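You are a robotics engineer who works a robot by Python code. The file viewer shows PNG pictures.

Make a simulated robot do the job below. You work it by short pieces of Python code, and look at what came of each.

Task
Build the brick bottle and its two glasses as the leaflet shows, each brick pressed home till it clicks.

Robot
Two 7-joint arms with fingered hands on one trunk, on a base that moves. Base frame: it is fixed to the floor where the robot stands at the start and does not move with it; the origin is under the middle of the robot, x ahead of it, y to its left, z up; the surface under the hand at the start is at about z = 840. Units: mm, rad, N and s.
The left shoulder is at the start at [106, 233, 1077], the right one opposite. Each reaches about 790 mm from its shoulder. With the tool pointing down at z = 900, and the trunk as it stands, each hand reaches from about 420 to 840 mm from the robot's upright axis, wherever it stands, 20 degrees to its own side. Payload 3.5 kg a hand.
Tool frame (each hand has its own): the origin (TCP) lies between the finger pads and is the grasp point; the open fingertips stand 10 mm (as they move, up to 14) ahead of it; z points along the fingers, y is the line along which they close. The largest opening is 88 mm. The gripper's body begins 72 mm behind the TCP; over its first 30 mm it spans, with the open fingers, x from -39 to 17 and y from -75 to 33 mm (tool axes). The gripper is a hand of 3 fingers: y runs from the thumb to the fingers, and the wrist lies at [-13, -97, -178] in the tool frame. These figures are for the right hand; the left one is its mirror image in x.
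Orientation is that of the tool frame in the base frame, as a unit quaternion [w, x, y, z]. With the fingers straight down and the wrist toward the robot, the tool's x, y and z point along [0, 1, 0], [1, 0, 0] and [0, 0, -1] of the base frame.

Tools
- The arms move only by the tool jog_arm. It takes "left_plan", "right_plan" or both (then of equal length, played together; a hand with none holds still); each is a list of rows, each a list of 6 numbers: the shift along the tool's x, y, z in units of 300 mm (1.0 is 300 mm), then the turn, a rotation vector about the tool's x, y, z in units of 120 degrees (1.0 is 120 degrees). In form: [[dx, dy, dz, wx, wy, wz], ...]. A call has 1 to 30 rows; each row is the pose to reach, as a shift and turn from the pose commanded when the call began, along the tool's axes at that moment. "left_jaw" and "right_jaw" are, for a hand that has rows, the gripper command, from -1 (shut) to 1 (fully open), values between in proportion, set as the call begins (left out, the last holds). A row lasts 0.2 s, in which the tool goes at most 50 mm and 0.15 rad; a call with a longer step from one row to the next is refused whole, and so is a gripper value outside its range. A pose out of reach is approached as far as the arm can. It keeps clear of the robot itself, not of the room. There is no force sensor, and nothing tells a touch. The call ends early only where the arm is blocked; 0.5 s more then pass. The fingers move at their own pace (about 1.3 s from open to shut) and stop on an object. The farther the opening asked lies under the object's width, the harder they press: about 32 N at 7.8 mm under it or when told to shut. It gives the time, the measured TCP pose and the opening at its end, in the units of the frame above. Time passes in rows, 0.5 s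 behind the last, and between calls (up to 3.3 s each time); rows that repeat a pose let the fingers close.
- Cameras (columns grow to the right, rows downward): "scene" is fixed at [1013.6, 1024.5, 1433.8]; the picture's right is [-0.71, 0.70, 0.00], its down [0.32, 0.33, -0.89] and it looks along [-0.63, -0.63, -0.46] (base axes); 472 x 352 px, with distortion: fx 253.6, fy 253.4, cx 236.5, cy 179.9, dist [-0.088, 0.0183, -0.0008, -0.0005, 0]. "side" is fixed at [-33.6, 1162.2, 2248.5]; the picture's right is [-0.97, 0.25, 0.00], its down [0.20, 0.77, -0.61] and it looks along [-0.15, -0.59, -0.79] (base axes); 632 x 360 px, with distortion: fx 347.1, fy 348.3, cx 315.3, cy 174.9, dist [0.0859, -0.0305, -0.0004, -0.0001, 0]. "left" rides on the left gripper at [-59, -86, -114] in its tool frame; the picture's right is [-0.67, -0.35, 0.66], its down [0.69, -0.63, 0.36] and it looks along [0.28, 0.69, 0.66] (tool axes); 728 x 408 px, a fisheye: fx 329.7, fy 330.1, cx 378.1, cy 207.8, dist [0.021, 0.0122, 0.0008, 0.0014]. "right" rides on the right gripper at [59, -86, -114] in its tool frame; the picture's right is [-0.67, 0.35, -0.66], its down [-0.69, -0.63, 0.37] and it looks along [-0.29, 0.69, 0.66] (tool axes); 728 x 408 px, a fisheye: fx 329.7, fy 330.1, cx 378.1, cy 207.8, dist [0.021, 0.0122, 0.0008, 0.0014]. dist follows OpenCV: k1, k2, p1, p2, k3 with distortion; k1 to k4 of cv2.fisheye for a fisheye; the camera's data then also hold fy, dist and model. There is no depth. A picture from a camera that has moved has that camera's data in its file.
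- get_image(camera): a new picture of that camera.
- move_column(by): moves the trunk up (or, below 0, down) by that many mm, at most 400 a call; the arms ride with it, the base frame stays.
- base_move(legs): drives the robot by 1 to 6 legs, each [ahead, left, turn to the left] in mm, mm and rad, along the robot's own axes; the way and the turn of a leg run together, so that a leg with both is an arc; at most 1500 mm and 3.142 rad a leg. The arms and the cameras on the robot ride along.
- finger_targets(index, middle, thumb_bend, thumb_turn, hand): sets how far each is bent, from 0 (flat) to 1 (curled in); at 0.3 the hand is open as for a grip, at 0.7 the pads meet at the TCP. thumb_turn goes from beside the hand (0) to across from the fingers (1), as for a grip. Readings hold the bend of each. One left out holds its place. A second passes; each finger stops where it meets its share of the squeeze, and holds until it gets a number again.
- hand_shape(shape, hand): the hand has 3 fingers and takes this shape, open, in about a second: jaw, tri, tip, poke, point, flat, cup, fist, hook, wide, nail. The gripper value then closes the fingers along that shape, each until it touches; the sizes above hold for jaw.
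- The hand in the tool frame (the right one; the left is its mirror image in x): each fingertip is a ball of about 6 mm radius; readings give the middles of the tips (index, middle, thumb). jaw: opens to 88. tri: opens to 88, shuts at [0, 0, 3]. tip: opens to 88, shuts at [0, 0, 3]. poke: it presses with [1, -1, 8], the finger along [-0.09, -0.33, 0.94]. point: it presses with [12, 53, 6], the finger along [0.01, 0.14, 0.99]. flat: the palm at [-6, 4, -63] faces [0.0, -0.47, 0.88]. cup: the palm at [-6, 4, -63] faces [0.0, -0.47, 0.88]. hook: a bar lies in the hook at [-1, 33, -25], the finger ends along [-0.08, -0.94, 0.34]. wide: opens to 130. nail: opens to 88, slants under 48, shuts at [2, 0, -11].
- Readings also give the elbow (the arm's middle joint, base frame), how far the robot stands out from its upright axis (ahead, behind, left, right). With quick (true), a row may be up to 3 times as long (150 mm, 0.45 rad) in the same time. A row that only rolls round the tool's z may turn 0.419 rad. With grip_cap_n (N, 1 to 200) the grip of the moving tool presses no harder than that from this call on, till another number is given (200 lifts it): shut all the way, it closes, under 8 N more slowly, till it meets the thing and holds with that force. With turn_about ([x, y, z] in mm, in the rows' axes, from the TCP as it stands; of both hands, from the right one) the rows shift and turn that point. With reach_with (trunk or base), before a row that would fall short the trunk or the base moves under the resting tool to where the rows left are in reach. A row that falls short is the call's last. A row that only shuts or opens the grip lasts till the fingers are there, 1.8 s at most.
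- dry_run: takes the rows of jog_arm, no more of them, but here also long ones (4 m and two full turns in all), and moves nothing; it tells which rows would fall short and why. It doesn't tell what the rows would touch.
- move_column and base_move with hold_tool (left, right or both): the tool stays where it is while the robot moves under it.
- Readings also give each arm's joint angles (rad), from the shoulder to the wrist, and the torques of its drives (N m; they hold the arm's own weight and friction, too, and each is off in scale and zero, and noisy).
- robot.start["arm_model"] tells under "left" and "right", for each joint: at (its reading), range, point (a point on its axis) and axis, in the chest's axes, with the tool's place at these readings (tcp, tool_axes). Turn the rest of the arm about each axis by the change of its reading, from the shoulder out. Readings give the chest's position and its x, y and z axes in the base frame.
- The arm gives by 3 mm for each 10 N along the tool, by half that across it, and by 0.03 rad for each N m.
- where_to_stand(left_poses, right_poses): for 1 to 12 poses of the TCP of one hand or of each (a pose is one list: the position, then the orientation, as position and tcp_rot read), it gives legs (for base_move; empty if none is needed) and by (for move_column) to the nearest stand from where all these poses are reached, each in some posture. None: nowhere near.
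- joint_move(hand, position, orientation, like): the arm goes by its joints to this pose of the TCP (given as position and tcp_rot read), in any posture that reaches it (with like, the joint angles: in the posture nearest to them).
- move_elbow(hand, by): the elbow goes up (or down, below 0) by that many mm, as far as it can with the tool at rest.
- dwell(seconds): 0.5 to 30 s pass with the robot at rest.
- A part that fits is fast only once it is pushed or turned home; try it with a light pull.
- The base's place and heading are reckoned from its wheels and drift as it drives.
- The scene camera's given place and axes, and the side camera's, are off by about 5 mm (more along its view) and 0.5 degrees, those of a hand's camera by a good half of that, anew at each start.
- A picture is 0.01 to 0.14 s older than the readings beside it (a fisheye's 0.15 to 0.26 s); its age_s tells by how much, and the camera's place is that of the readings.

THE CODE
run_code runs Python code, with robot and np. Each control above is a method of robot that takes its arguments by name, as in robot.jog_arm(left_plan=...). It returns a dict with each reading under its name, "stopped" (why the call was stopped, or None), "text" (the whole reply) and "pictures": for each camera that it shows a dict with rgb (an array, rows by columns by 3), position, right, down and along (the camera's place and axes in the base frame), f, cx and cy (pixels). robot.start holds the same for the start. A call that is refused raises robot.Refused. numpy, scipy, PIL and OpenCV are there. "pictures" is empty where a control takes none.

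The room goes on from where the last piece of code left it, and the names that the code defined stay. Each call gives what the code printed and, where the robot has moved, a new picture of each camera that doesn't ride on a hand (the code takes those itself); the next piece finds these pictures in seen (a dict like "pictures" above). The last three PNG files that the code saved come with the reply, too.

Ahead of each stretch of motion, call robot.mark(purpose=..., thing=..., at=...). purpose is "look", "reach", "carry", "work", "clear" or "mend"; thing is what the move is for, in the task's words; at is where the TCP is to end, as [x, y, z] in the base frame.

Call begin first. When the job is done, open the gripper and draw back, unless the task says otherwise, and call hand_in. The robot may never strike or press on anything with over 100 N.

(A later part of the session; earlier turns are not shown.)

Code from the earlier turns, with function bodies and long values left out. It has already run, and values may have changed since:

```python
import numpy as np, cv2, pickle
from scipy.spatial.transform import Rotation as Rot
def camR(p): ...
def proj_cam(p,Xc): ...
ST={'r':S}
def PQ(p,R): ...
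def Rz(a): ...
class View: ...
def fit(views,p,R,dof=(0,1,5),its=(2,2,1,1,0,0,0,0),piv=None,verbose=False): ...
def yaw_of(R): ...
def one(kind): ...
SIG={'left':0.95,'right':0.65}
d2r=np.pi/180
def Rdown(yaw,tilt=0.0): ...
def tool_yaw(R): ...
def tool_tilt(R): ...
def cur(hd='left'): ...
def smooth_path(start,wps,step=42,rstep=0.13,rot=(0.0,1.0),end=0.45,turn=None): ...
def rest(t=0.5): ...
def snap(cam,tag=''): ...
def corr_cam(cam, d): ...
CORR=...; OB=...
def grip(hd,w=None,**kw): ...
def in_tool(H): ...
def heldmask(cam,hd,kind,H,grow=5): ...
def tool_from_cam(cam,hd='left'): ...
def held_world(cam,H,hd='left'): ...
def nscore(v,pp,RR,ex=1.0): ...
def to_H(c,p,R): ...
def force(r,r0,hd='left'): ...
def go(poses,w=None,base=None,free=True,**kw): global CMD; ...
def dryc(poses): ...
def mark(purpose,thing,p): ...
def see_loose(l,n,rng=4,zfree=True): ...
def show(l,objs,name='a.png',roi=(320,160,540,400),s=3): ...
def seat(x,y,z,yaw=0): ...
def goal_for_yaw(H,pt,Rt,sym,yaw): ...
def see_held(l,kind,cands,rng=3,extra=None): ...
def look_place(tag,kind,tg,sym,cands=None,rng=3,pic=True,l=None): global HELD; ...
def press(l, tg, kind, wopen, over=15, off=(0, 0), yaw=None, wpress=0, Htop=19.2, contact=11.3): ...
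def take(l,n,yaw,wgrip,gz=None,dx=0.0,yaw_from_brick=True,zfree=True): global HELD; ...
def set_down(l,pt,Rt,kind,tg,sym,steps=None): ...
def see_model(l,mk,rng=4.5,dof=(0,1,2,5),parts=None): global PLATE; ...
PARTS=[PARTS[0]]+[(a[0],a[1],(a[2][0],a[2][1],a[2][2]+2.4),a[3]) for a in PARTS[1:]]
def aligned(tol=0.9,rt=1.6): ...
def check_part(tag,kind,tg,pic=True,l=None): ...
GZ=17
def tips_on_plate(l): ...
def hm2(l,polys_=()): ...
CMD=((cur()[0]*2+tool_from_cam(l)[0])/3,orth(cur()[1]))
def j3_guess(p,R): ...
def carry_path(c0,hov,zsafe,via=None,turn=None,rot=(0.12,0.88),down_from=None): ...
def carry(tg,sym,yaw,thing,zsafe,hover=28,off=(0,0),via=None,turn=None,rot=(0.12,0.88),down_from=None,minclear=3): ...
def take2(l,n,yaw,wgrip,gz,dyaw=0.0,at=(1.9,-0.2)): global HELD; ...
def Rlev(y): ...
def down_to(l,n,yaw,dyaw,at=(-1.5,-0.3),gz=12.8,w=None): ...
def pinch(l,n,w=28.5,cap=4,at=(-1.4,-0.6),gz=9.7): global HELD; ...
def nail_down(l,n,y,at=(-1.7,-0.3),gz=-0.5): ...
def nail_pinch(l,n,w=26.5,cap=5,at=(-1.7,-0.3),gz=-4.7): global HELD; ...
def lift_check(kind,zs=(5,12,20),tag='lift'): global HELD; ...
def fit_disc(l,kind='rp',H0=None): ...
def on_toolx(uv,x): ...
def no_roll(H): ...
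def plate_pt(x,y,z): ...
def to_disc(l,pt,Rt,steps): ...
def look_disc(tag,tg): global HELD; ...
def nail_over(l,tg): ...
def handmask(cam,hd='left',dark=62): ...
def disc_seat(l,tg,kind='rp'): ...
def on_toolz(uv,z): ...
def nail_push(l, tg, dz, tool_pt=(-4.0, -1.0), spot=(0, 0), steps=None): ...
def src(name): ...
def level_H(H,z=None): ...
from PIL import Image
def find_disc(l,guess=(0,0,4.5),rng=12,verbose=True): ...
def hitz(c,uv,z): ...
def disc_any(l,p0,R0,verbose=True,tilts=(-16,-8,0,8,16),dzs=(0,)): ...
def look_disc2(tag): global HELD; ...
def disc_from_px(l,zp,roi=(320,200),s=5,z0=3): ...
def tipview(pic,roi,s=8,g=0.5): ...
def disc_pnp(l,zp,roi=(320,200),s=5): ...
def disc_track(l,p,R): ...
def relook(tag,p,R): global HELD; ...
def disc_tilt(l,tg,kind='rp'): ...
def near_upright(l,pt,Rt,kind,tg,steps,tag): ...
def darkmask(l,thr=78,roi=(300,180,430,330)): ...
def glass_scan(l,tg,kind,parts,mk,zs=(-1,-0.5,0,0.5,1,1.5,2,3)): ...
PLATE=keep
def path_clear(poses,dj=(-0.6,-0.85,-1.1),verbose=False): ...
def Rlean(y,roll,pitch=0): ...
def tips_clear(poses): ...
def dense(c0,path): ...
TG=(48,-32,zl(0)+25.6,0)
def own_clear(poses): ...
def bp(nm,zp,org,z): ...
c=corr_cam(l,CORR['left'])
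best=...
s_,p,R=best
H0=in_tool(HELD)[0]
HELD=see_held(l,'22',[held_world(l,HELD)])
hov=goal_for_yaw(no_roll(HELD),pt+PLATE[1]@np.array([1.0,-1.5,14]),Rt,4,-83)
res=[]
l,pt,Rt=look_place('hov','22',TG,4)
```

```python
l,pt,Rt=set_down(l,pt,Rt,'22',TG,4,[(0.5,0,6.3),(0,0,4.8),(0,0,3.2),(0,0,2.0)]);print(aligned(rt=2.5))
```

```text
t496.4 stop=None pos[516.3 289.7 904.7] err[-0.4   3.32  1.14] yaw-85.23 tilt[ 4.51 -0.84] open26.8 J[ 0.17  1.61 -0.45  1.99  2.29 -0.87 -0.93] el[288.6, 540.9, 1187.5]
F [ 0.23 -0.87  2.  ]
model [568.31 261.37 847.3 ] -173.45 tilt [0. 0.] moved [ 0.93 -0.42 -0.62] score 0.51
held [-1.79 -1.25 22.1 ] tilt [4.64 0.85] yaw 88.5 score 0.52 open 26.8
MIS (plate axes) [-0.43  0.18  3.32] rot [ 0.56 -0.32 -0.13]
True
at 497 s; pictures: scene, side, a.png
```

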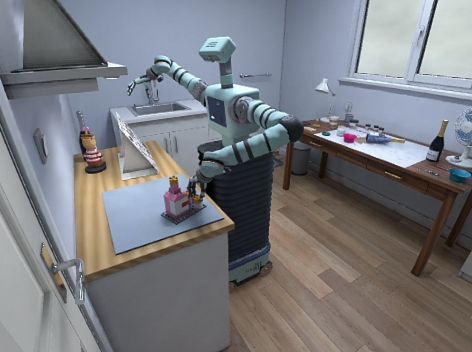

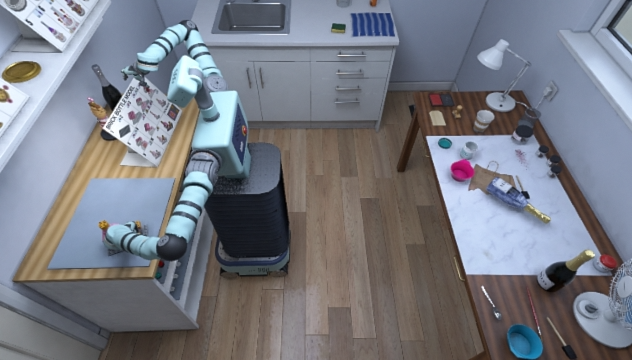

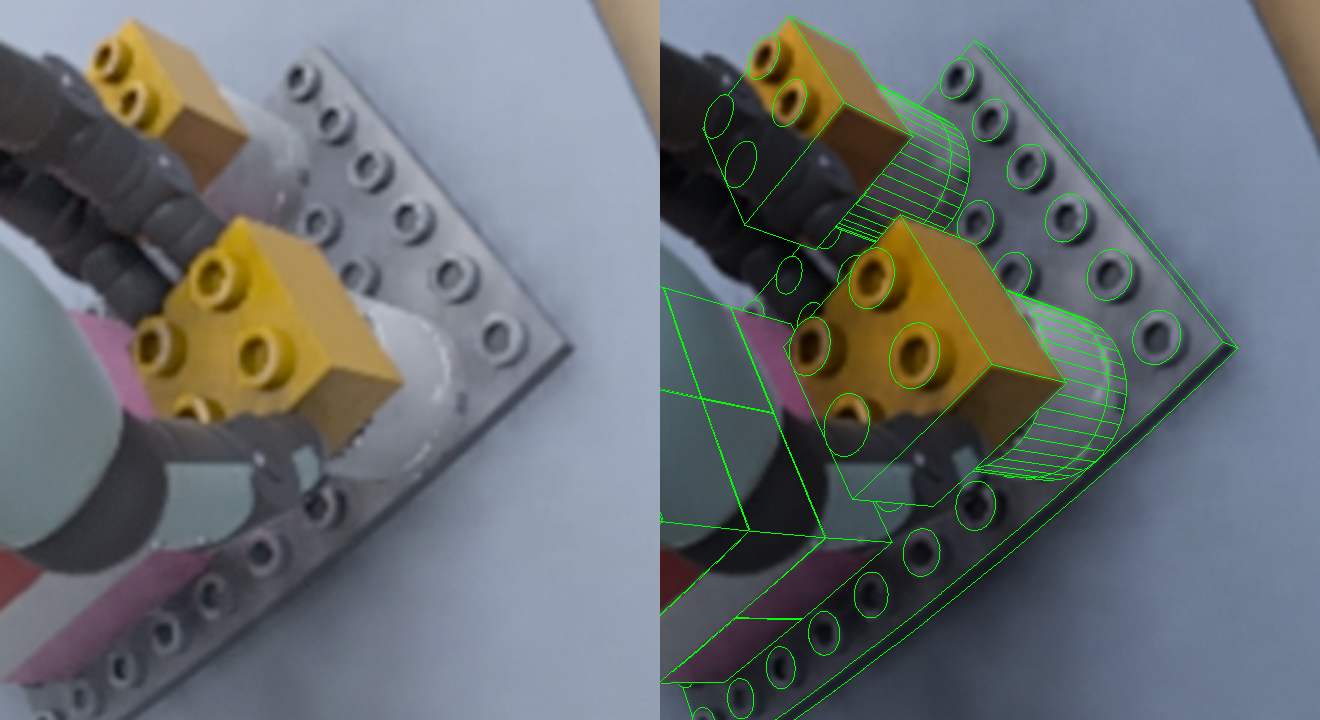

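```python
mark('work','gold brick',CMD[0]+[0,0,4])
press(l,TG,'22',42,over=16.5,wpress=0,yaw=-83.5,off=(0,-0.5));rest()
l=check_part('pressed','22',TG,pic=False)
show(l,[(PARTS+[('gold3','22',TG[:3],0.0)],*PLATE)],'a.png',roi=(340,200,480,345),s=5)
```

```text
t498.2 stop=None pos[515.3 288.8 918.9] err[-0.21  1.58 -1.15] yaw-83.70 tilt[0.1  0.35] open40.4 J[ 0.24  1.64 -0.47  1.98  2.34 -0.96 -0.82] el[292.4, 539.7, 1196.4]
t501.6 stop=None pos[514.6 289.  911. ] err[-0.91  1.78 14.45] yaw-83.81 tilt[0.57 0.15] open0.0 J[ 0.24  1.6  -0.48  1.96  2.31 -0.96 -0.82] el[291.5, 535.6, 1186.8]
F [-1.81  8.02 41.46] tips [[-6.1, -2.8, 2.1], [8.2, -1.9, 0.2], [1.5, 0.6, 0.4]]
model [567.48 261.76 847.06] -173.51 tilt [0. 0.] moved [-0.82  0.39 -0.24] score 0.69
SEAT z 0.45 with tilt -0.77 [-4.47 -0.56] scores [1.06, 1.02, 1.03, 1.05, 1.05, 1.06]
at 502 s; pictures: scene, side, a.png
```

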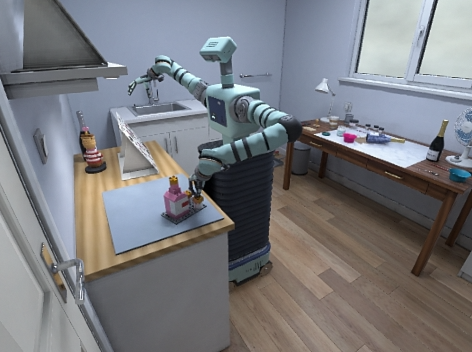

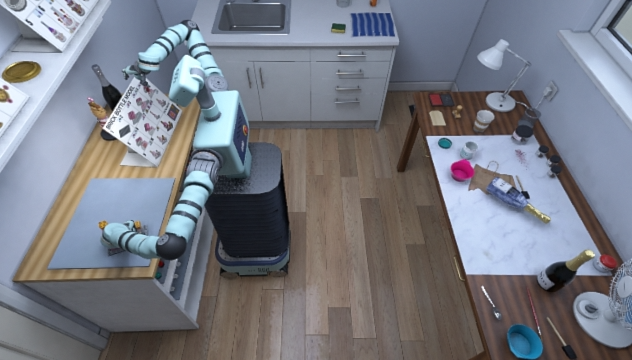

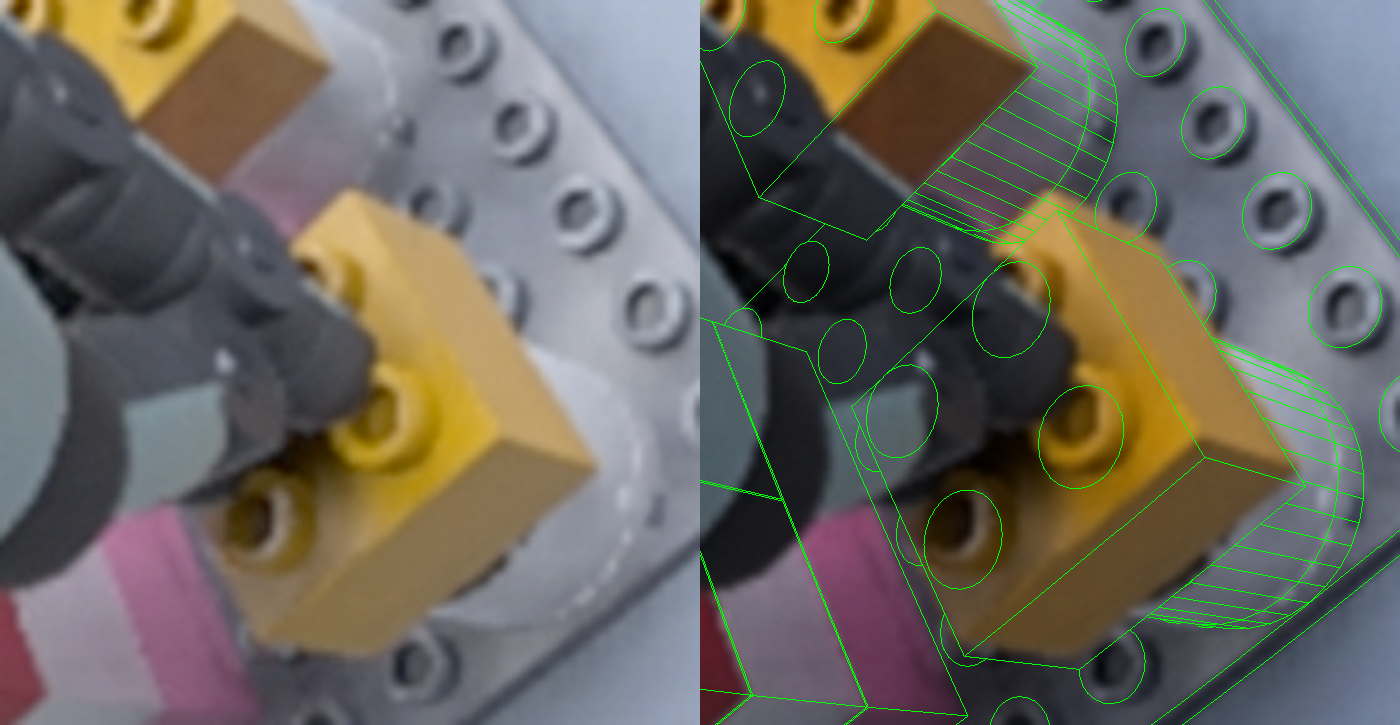

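```python
def fit_on(l,kind,tg,mk=None,starts=((0,0,3.5),(0,1.5,3.5),(0,0,2),(1,1,4),(-1,1,4))):
    c=corr_cam(l,CORR['left']);pt,Rt=seat(*tg);v=View(c,one(kind),handmask(l) if mk is None else mk,SIG['left']);out=[]
    for s in starts:
        p,R,inf=fit([v],pt+PLATE[1]@np.array(s,float),Rt,(0,1,5),(2,1,0));p,R,inf=fit([v],p,R,range(6),(1,0,0,0,0,0));out.append((float(nscore(v,p,R,0)),p,R))
    out.sort(key=lambda t:t[0])
    for s_,p,R in out: print(round(s_,3),(PLATE[1].T@(p-pt)).round(2),np.degrees(Rot.from_matrix(Rt.T@R).as_rotvec()).round(1))
    return out[0][1:]
def fingermask(l):
    hsv=cv2.cvtColor(cv2.GaussianBlur(l['rgb'],(0,0),0.7),cv2.COLOR_RGB2HSV);m=np.zeros(hsv.shape[:2],np.uint8)
    m[190:330,300:425]=((hsv[...,1]<70)&(hsv[...,2]<105))[190:330,300:425]
    m=cv2.morphologyEx(m,cv2.MORPH_OPEN,cv2.getStructuringElement(cv2.MORPH_ELLIPSE,(11,11)))
    return handmask(l)*(1-cv2.dilate(m,np.ones((5,5),np.uint8)))
mk=fingermask(l);p,R=fit_on(l,'22',TG,mk)
c=corr_cam(l,CORR['left']);see_model(l,heldmask(l,'left','22',to_H(c,p,R),5)*mk);p,R=fit_on(l,'22',TG,mk)
show(l,[(PARTS,*PLATE),(one('22'),p,R)],'a.png',roi=(340,200,480,345),s=5);print(tips_on_plate(l))
```

```text
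0.773 [ 1.87 -0.3   4.16] [0.  1.2 0.5]
0.774 [ 2.03 -0.56  4.51] [-0.1  1.2  0.5]
0.775 [ 1.94 -0.35  4.25] [0.1 1.  0.5]
0.78 [1.62 0.02 3.27] [-0.3  0.9  0.4]
0.878 [2.22 0.02 3.06] [ 0.3 -5.5  0.1]
model [567.5  261.76 847.04] -173.51 tilt [0. 0.] moved [ 0.02 -0.   -0.02] score 0.7
0.773 [ 1.98 -0.47  4.55] [0.1 1.4 0.5]
0.775 [ 1.86 -0.42  4.16] [-0.2  1.2  0.7]
0.784 [ 1.65 -0.13  3.31] [-0.6  0.8  0.6]
0.786 [1.45 0.11 2.94] [-0.6  1.   0.5]
0.879 [2.15 0.24 2.42] [-0.1 -6.1  0.1]
[[ 56.61 -33.83  62.88]
 [ 42.34 -32.88  64.98]
 [ 49.04 -30.41  64.69]]
at 502 s; pictures: a.png
```

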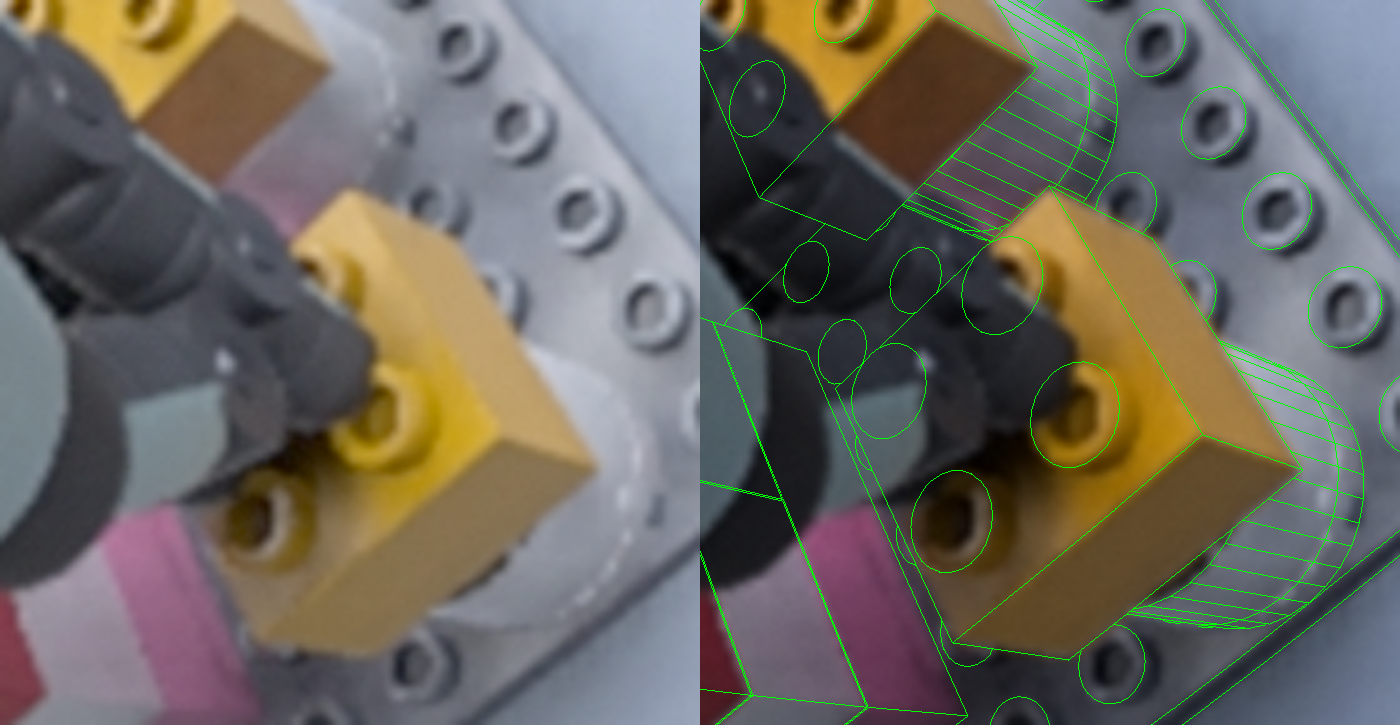

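```python
mark('mend','gold brick',cur()[0]+PLATE[1]@np.array([-1.8,0,0]))
c0=CMD;ex=PLATE[1]@np.array([-1.0,0.1,0])
r=go([(c0[0]+[0,0,6],c0[1]),(c0[0]+[0,0,11.5],c0[1]),(c0[0]+[0,0,11.5]+1.0*ex,c0[1]),(c0[0]+[0,0,11.5]+2.0*ex,c0[1])],free=False);r=rest();print('F',force(r,ST['r0']),r['left_fingertips'])
def look_on(tag,kind='22'):
    l=snap('left',tag);mk=fingermask(l);c=corr_cam(l,CORR['left']);pt,Rt=seat(*TG)
    see_model(l,heldmask(l,'left',kind,to_H(c,pt+[0,0,2],Rt),9)*mk);p,R=fit_on(l,kind,TG,mk,starts=((0,0,0),(0,0,3),(1.8,0,4),(-1.5,0,4)))
    show(l,[(PARTS,*PLATE),(one(kind),p,R)],'a.png',roi=(340,200,480,345),s=5);print(tips_on_plate(l));return l,p,R
l,p,R=look_on('slide')
```

```text
t503.2 stop=None pos[516.3 288.9 911.8] err[-1.11 -0.38  5.47] yaw-83.93 tilt[0.1  0.23] open0.0 J[ 0.24  1.61 -0.48  1.97  2.32 -0.97 -0.82] el[296.1, 541.1, 1188.3]
F [-3.4   2.04 14.03] [[-5.1, -0.6, 2.2], [9.0, -0.7, -0.5], [1.5, 0.2, 1.7]]
model [567.45 261.72 846.45] -173.54 tilt [0. 0.] moved [-0.05 -0.04 -0.58] score 0.53
0.737 [1.23 0.61 3.17] [-0.4  0.8  3. ]
0.742 [ 1.94 -0.54  5.43] [-0.2  1.3  3.1]
0.757 [0.53 1.8  0.38] [-1.  -0.2  3. ]
1.069 [ 0.65 -1.54  6.  ] [-0.8 -3.   2.5]
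[[ 54.61 -32.02  63.53]
 [ 40.52 -32.04  66.29]
 [ 48.01 -31.18  64.06]]
at 504 s; pictures: scene, side, a.png
```

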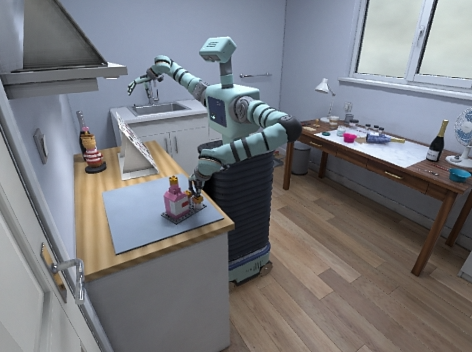

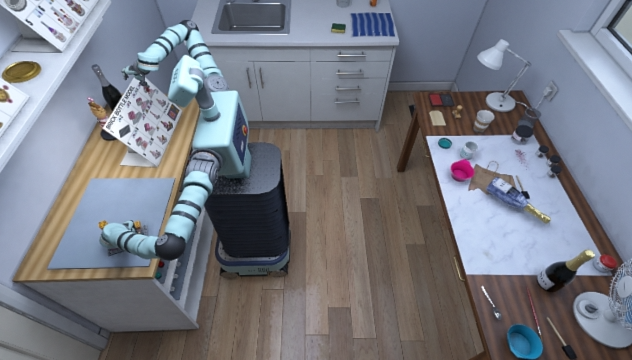

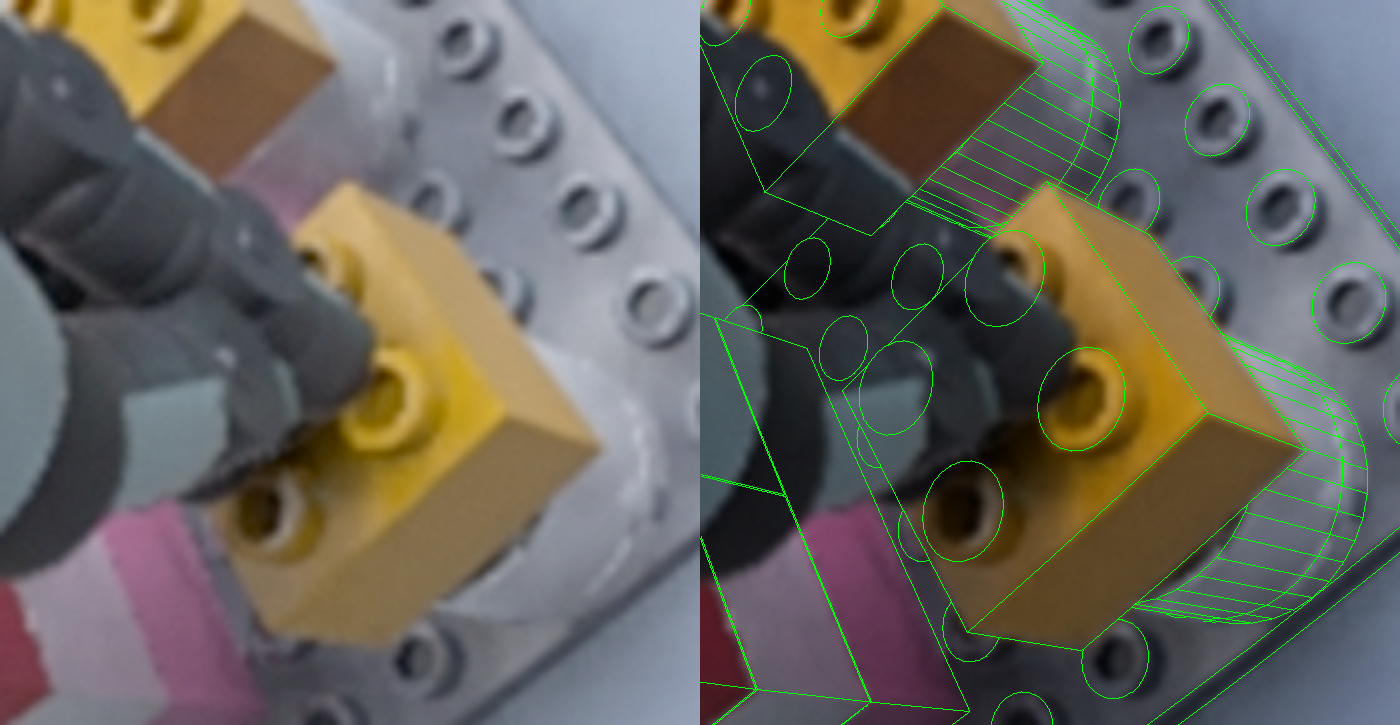

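```python
c0=CMD;z0=cur()[0][2]
go([(np.array([*c0[0][:2],z]),c0[1]) for z in (z0+1,z0+7)],free=False)
grip('left',w=43);rest()
l=snap('left','reN');c=corr_cam(l,CORR['left']);pt,Rt=seat(*TG)
see_model(l,heldmask(l,'left','22',to_H(c,pt+[0,0,4],Rt),9)*hm2(l));p,R=fit_on(l,'22',TG,hm2(l),starts=((0,0,3),(1.8,0,4)))
show(l,[(PARTS,*PLATE),(one('22'),p,R)],'a.png',roi=(340,200,480,345),s=5);print(tips_on_plate(l),in_tool(to_H(c,p,R)))
```

```text
t504.5 stop=None pos[516.5 289.8 920. ] err[-0.91  0.52  1.2 ] yaw-83.81 tilt[-0.01  0.11] open0.0 J[ 0.24  1.63 -0.47  1.98  2.33 -0.97 -0.81] el[294.4, 537.7, 1195.8]
t 505.7 open 42.1 tips [[-4.1, 27.5, 3.3], [9.2, 26.7, 2.9], [-0.2, -27.7, 1.4]] bend [0.5, 0.51, 0.52, 1.0] pos [517.0, 289.9, 919.5] None
model [567.33 262.01 846.52] -173.57 tilt [0. 0.] moved [-0.12  0.29  0.07] score 0.56
0.474 [1.31 0.6  3.81] [-0.8  1.1  3.3]
0.476 [1.4  0.4  4.15] [-0.7  1.2  3.4]
[[ 51.33  -3.8   69.37]
 [ 38.03  -4.54  69.8 ]
 [ 47.23 -58.97  71.44]] (array([-2.25, -0.02, 36.69]), array([-0.94,  0.68]), 176.47894213408506)
at 506 s; pictures: scene, side, a.png
```

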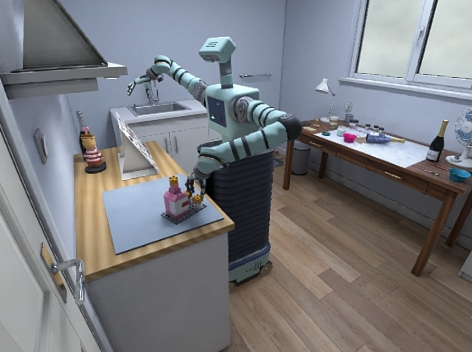

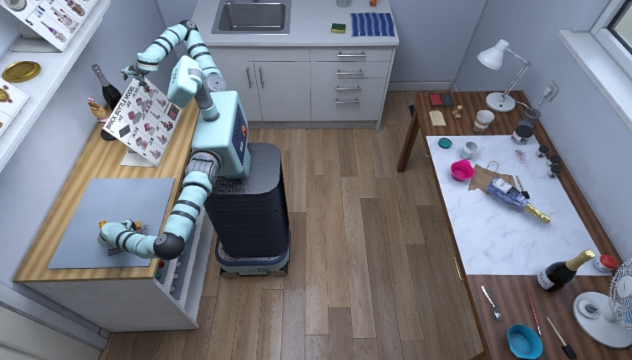

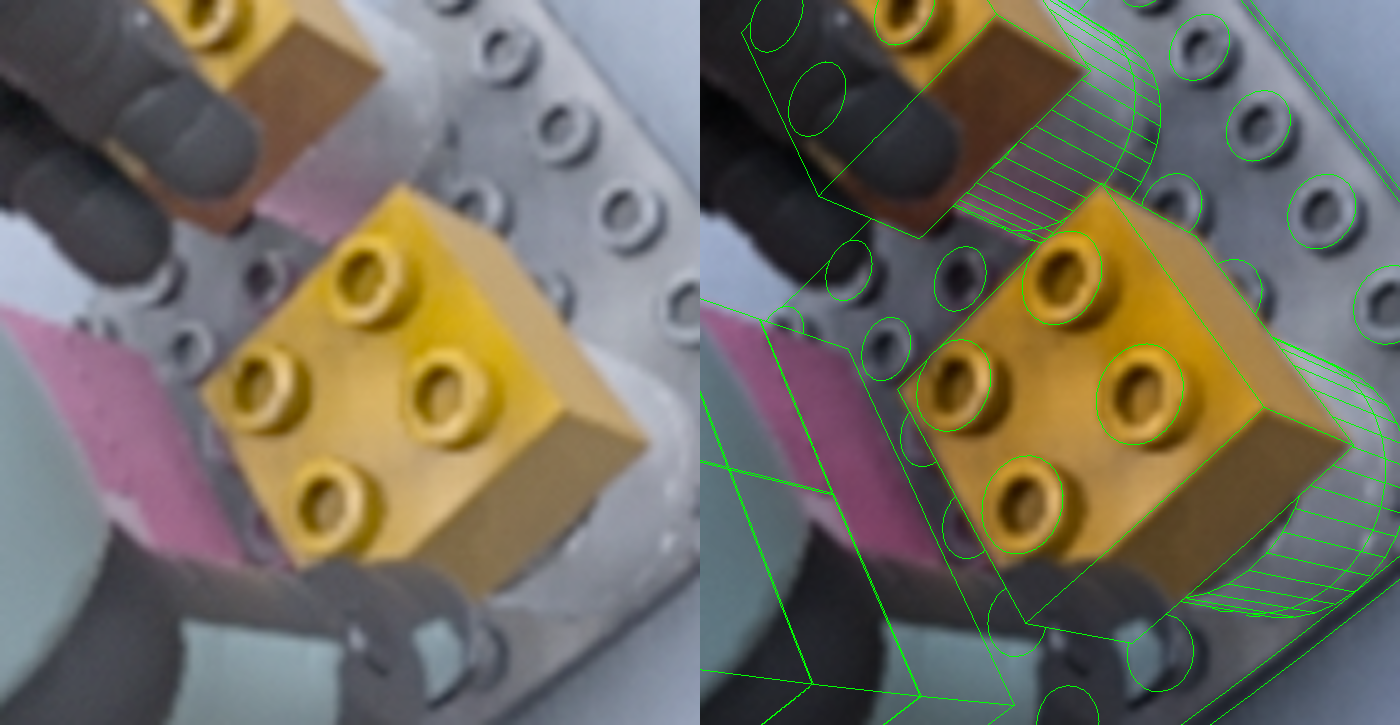

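```python
base=tool_from_cam(l);Rg=Rdown((yaw_of(PLATE[1])+90+3.3)*d2r);tgt=(p+[0,0,16]-Rg@np.array([0.8,-0.8,0]),Rg)
go(smooth_path(base,[tgt],step=12,end=0.4),base=base,free=False);grip('left',w=25.5);rest()
l=snap('left','regripN');HELD=see_held(l,'22',[(p,R)])
l,pt,Rt=look_place('regrip','22',TG,4,l=l)
```

```text
t507.3 stop=None pos[513.8 287.1 897.5] err[-0.36  0.33 -1.09] yaw-80.36 tilt[-0.13  0.22] open42.3 J[ 0.21  1.6  -0.49  1.99  2.25 -0.89 -0.78] el[291.3, 538.6, 1186.4]
t 508.6 open 26.4 tips [[-5.0, 18.6, 2.6], [8.9, 19.4, 3.6], [0.3, -19.7, 1.7]] bend [0.59, 0.59, 0.57, 1.0] pos [513.9, 287.0, 897.6] None
held [ 1.88 -0.14 15.81] tilt [-0.39  0.63] yaw 179.4 score 0.47 open 27.2
model [569.04 262.96 847.02] -173.5 tilt [0. 0.] moved [1.71 0.95 0.49] score 0.58
held [ 1.81 -0.11 15.84] tilt [-0.2   0.55] yaw 179.4 score 0.47 open 27.2
MIS (plate axes) [1.58 1.02 3.88] rot [-0.64  0.3   3.88]
at 509 s; pictures: scene, side, a.png
```

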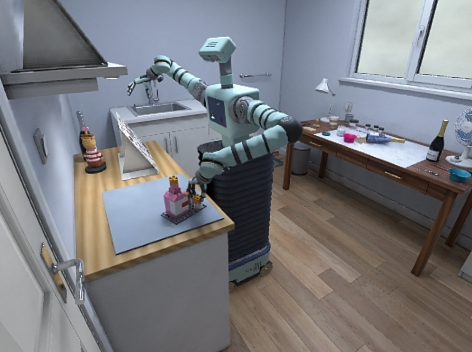

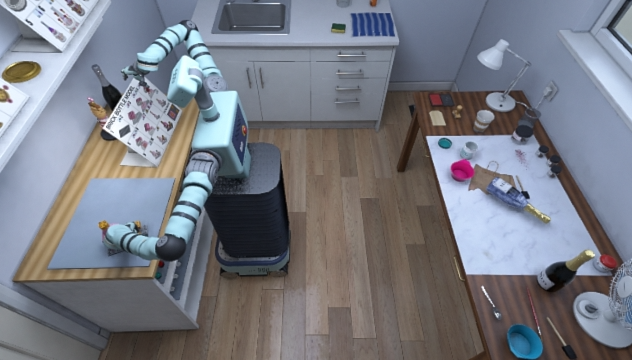

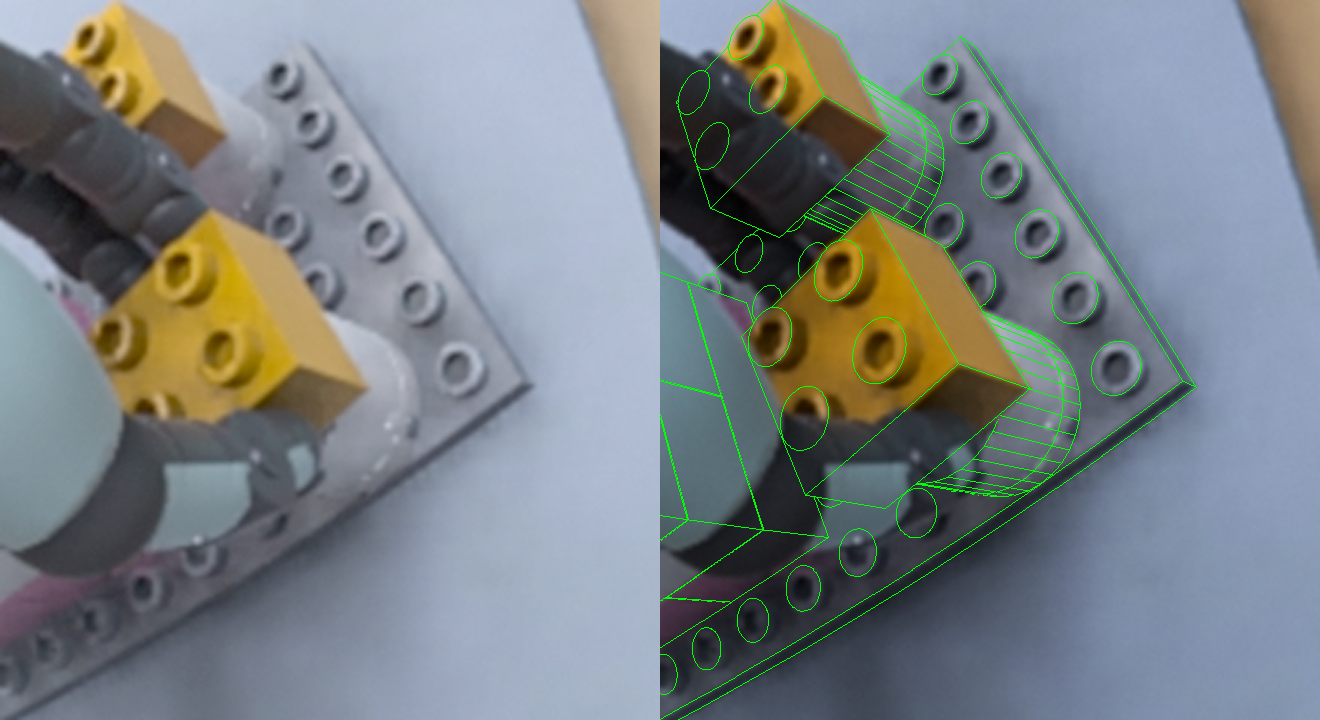

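```python
l,pt,Rt=near_upright(l,pt,Rt,'22',TG,[(0.9,0.6,6.2),(0,0,6.0),(0,0,4.4),(0,0,3.0),(0,0,1.7)],'set3');print(aligned(rt=2.0))
```

```text
(19.4, 'body', 0, -1.1)
t510.6 stop=None pos[515.6 290.5 896.5] err[-0.32  1.34 -0.31] yaw-83.92 tilt[-0.17 -1.04] open27.3 J[ 0.22  1.57 -0.48  1.94  2.31 -0.96 -0.86] el[291.8, 537.6, 1172.9]
F [-0.14  0.1   0.31]
model [568.15 263.14 846.62] -173.49 tilt [0. 0.] moved [-0.89  0.19 -0.4 ] score 0.59
held [ 1.68 -1.05 14.87] tilt [-1.33  1.14] yaw 179.9 score 0.46 open 27.3
MIS (plate axes) [-0.28  0.01  3.3 ] rot [ 0.03  1.   -0.19]
True
at 511 s; pictures: scene, side, a.png
```

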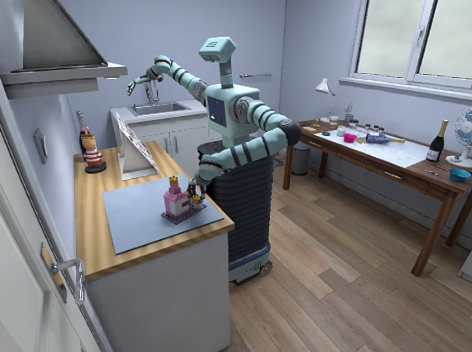

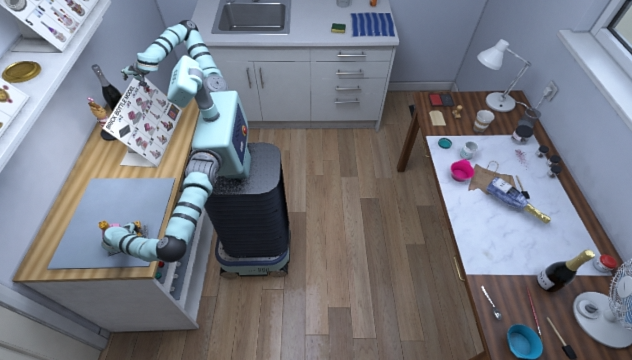

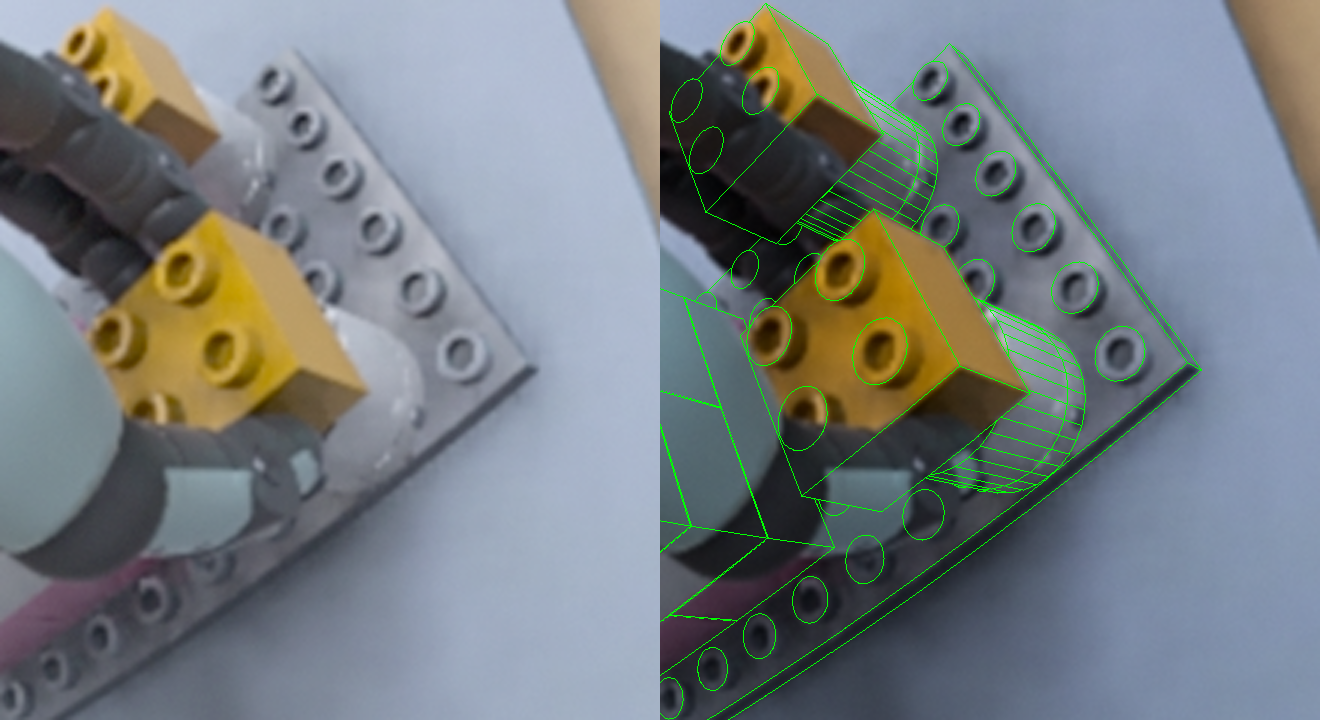

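```python
mark('work','gold brick',CMD[0]+[0,0,10])
go([(CMD[0]-[0,0,2.2],CMD[1])],free=False,quiet=True)
go([(CMD[0],CMD[1]),(CMD[0],CMD[1]),(CMD[0]+[0,0,3.5],CMD[1])],w=42,free=False);rest()
l=snap('left','relN');c=corr_cam(l,CORR['left']);pt,Rt=seat(*TG)
see_model(l,heldmask(l,'left','22',to_H(c,pt+[0,0,3],Rt),9)*hm2(l));p,R=fit_on(l,'22',TG,hm2(l),starts=((0,0,3),(0,0,1.5)))
pt,Rt=seat(*TG);m=PLATE[1].T@(p-pt);e=p+[0,0,15]-c['position'];e/=abs(e[2]);m2=m+PLATE[1].T@e*(m[2]-3.0);print(m,m2)
if min(np.abs(m[:2]).max(),np.abs(m2[:2]).max())<0.7:
    press(l,TG,'22',42,over=16.5,wpress=0,yaw=-83.5);rest()
    l=check_part('pressed','22',TG,pic=False)
show(l,[(PARTS+[('gold3','22',TG[:3],0.0)],*PLATE)],'a.png',roi=(340,200,480,345),s=5)
```

```text
t513.4 stop=None pos[514.  288.6 897.1] err[-1.95 -1.04 -0.13] yaw-83.81 tilt[-0.17 -1.04] open40.7 J[ 0.22  1.57 -0.48  1.94  2.31 -0.96 -0.85] el[292.8, 537.7, 1174.7]
model [567.21 262.01 847.78] -173.6 tilt [0. 0.] moved [-0.94 -1.13  1.16] score 0.58
0.45 [-0.4   0.35  2.82] [ 0.6  0.7 -0.2]
0.454 [-0.34  0.21  2.95] [ 0.5  0.8 -0.1]
[-0.4   0.35  2.82] [-0.29  0.21  3.  ]
t515.0 stop=None pos[514.8 289.3 919.6] err[ 0.25  1.81 -0.93] yaw-83.46 tilt[-0.14  0.45] open40.7 J[ 0.23  1.64 -0.46  1.98  2.33 -0.97 -0.8 ] el[292.3, 541.4, 1195.2]
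t518.7 stop=None pos[513.7 287.7 907.9] err[-0.85  0.21 10.87] yaw-83.35 tilt[0.44 0.37] open0.0 J[ 0.23  1.59 -0.48  1.97  2.29 -0.96 -0.81] el[291.9, 539.3, 1183.0]
F [-2.54  1.58 25.81] tips [[-4.4, -2.4, 2.0], [9.4, -3.1, 1.0], [0.3, -0.5, 0.3]]
model [567.95 261.57 847.19] -173.61 tilt [0. 0.] moved [ 0.73 -0.44 -0.59] score 0.55
SEAT z 0.33 with tilt 0.71 [ 0.64 -0.18] scores [0.84, 0.72, 0.75, 0.88, 0.97, 1.02]
at 519 s; pictures: scene, side, a.png
```

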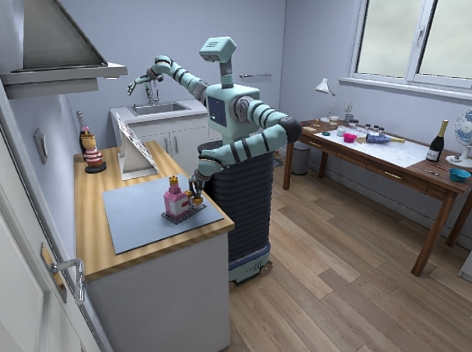

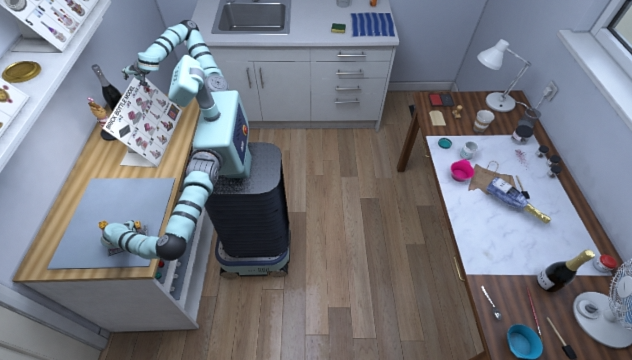

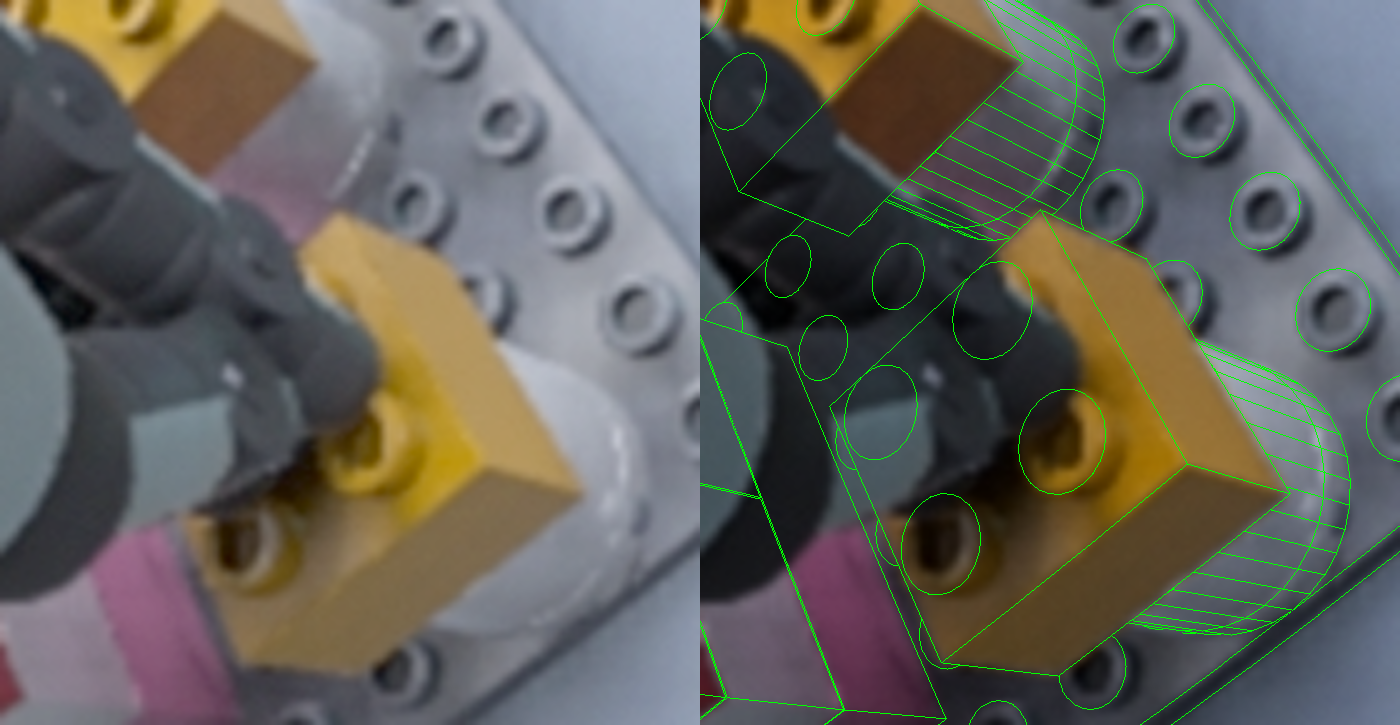

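```python
r=go([(CMD[0]-[0,0,2.5],CMD[1])],free=False);print('F',force(r,ST['r0']))
PARTS.append(('gold3','22',TG[:3],0.0))
cc=corr_cam(l,CORR['left']);pT,RT=tool_from_cam(l);Rc=camR(cc);tc=RT.T@(cc['position']-pT);Mc=RT.T@Rc
hm_=handmask(l)
pts=np.array([plate_pt(*a) for a in [(64,48,55),(64,-48,55),(32,48,55),(32,-48,55),(80,48,0),(80,-48,0),(-64,-32,100),(0,32,100),(-32,0,168),(-80,-48,0)]])
for pos,y in [((460,360,990),-30),((450,330,990),-10),((440,300,1000),0),((430,330,1010),0),((450,380,1000),-10),((420,300,1020),10),((440,340,970),10)]:
    Rg=Rdown(y*d2r);pc=np.array(pos)+Rg@tc;uv=proj_cam(cc,(pts-pc)@(Rg@Mc))
    print(pos,y,np.round(uv).astype(int).tolist(),path_clear([(np.array(pos,float),Rg)]),dryc([(np.array(pos,float),Rg)]))
```

```text
t519.6 stop=None pos[513.8 287.3 907.8] err[-1.37 -2.71 13.91] yaw-83.46 tilt[0.32 0.36] open0.0 J[ 0.23  1.59 -0.48  1.97  2.29 -0.96 -0.81] el[291.9, 539.3, 1183.0]
F [-1.11  2.6  30.69]
(460, 360, 990) -30 [[487, 103], [458, 210], [455, 106], [425, 206], [526, 136], [504, 235], [323, 163], [393, 96], [297, 89], [376, 214]] (69.2, 'fingers', 0, -0.6) every row is in reach
(450, 330, 990) -10 [[520, 122], [453, 229], [488, 112], [426, 211], [556, 162], [498, 258], [343, 136], [422, 89], [320, 67], [391, 187]] (83.1, 'fingers', 0, -1.1) left hand would fall short: row 1 (row 1: joint 1, 4 at its end (1 is at the shoulder); short by 10.0 mm and 0.122 rad; the last pose is in reach with the trunk moved by 50.0 mm; with reach_with the robot looks for a place from which the rows are in reach)
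(440, 300, 1000) 0 [[517, 152], [436, 246], [490, 135], [416, 222], [551, 191], [478, 274], [349, 136], [427, 105], [327, 77], [395, 183]] (87.3, 'fingers', 0, -1.1) left hand would fall short: row 1 (row 1: joint 1, 4 at its end (1 is at the shoulder); short by 34.0 mm and 0.384 rad; the last pose is in reach with the trunk moved by 100.0 mm; with reach_with the robot looks for a place from which the rows are in reach)
(430, 330, 1010) 0 [[539, 125], [464, 216], [511, 111], [442, 195], [569, 166], [501, 246], [373, 114], [452, 82], [357, 52], [414, 164]] (106.4, 'fingers', 0, -0.6) left hand would fall short: row 1 (row 1: joint 1, 4 at its end (1 is at the shoulder); short by 39.0 mm and 0.384 rad; the last pose is in reach with the trunk moved by 100.0 mm; with reach_with the robot looks for a place from which the rows are in reach)
(450, 380, 1000) -10 [[557, 82], [500, 181], [525, 75], [470, 167], [587, 125], [538, 215], [381, 99], [465, 50], [368, 24], [422, 156]] (83.9, 'fingers', 0, -0.6) every row is in reach
(420, 300, 1020) 10 [[535, 150], [450, 226], [513, 129], [434, 201], [563, 190], [485, 256], [381, 112], [457, 95], [366, 59], [420, 159]] (115.3, 'fingers', 0, -0.6) left hand would fall short: row 1 (row 1: joint 1, 4 at its end (1 is at the shoulder); short by 59.0 mm and 0.628 rad; the last pose is in reach with the trunk moved by 150.0 mm; with reach_with the robot looks for a place from which the rows are in reach)
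(440, 340, 970) 10 [[574, 96], [470, 192], [543, 76], [449, 164], [603, 152], [511, 234], [382, 64], [475, 32], [364, -13], [427, 127]] (97.9, 'fingers', 0, -1.1) left hand would fall short: row 1 (row 1: joint 1, 4 at its end (1 is at the shoulder); short by 25.0 mm and 0.349 rad; the last pose is in reach with the trunk moved by 100.0 mm; with reach_with the robot looks for a place from which the rows are in reach)
at 520 s; pictures: scene, side
```

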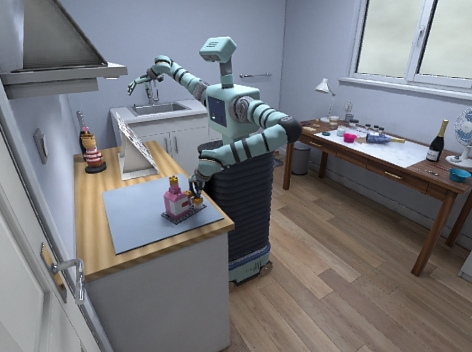

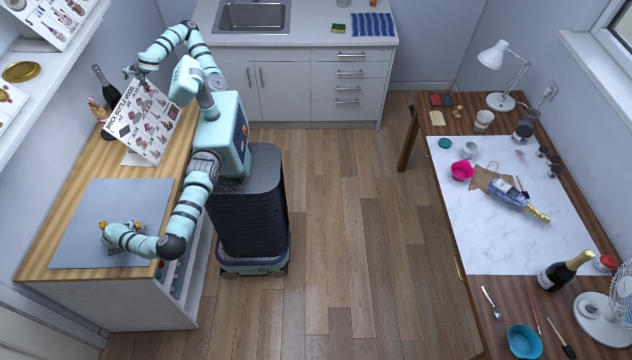

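```python
end=(np.array([452.,385.,985.]),Rdown(-32*d2r));z0=cur()[0][2]
lift=[(np.array([*CMD[0][:2],z]),CMD[1]) for z in (z0-4,z0+4,z0+12)]
path=smooth_path(lift[-1],[(505,298,955),end],step=42,rot=(0.2,1.0))
d=dryc(lift+path);cl=path_clear(path);print(len(path),d,cl)
if d=='every row is in reach' and cl[0]>10:
    mark('clear','brick bottle and glasses',end[0])
    go(lift,free=False,quiet=True);go(path,w=88);rest()
    l=snap('left','final');see_model(l,hm2(l),rng=6)
    Image.fromarray(l['rgb'][10:260,290:600]).resize((1550,1250),Image.LANCZOS).save('c.png')
    show(l,[(PARTS,*PLATE)],'a.png',roi=(300,20,580,250),s=3)
```

```text
9 every row is in reach (37.3, 'body', 0, -1.1)
t523.1 stop=None pos[450.9 384.8 984.8] err[-1.1 -0.2 -0.2] yaw-31.95 tilt[0.04 0.16] open81.3 J[ 0.65  2.41 -1.3   2.4   2.88 -0.14 -1.12] el[188.3, 490.8, 1379.7]
model [571.12 262.97 847.46] -174.09 tilt [0. 0.] moved [3.17 1.4  0.27] score 0.47
at 524 s; pictures: scene, side, c.png, a.png
```

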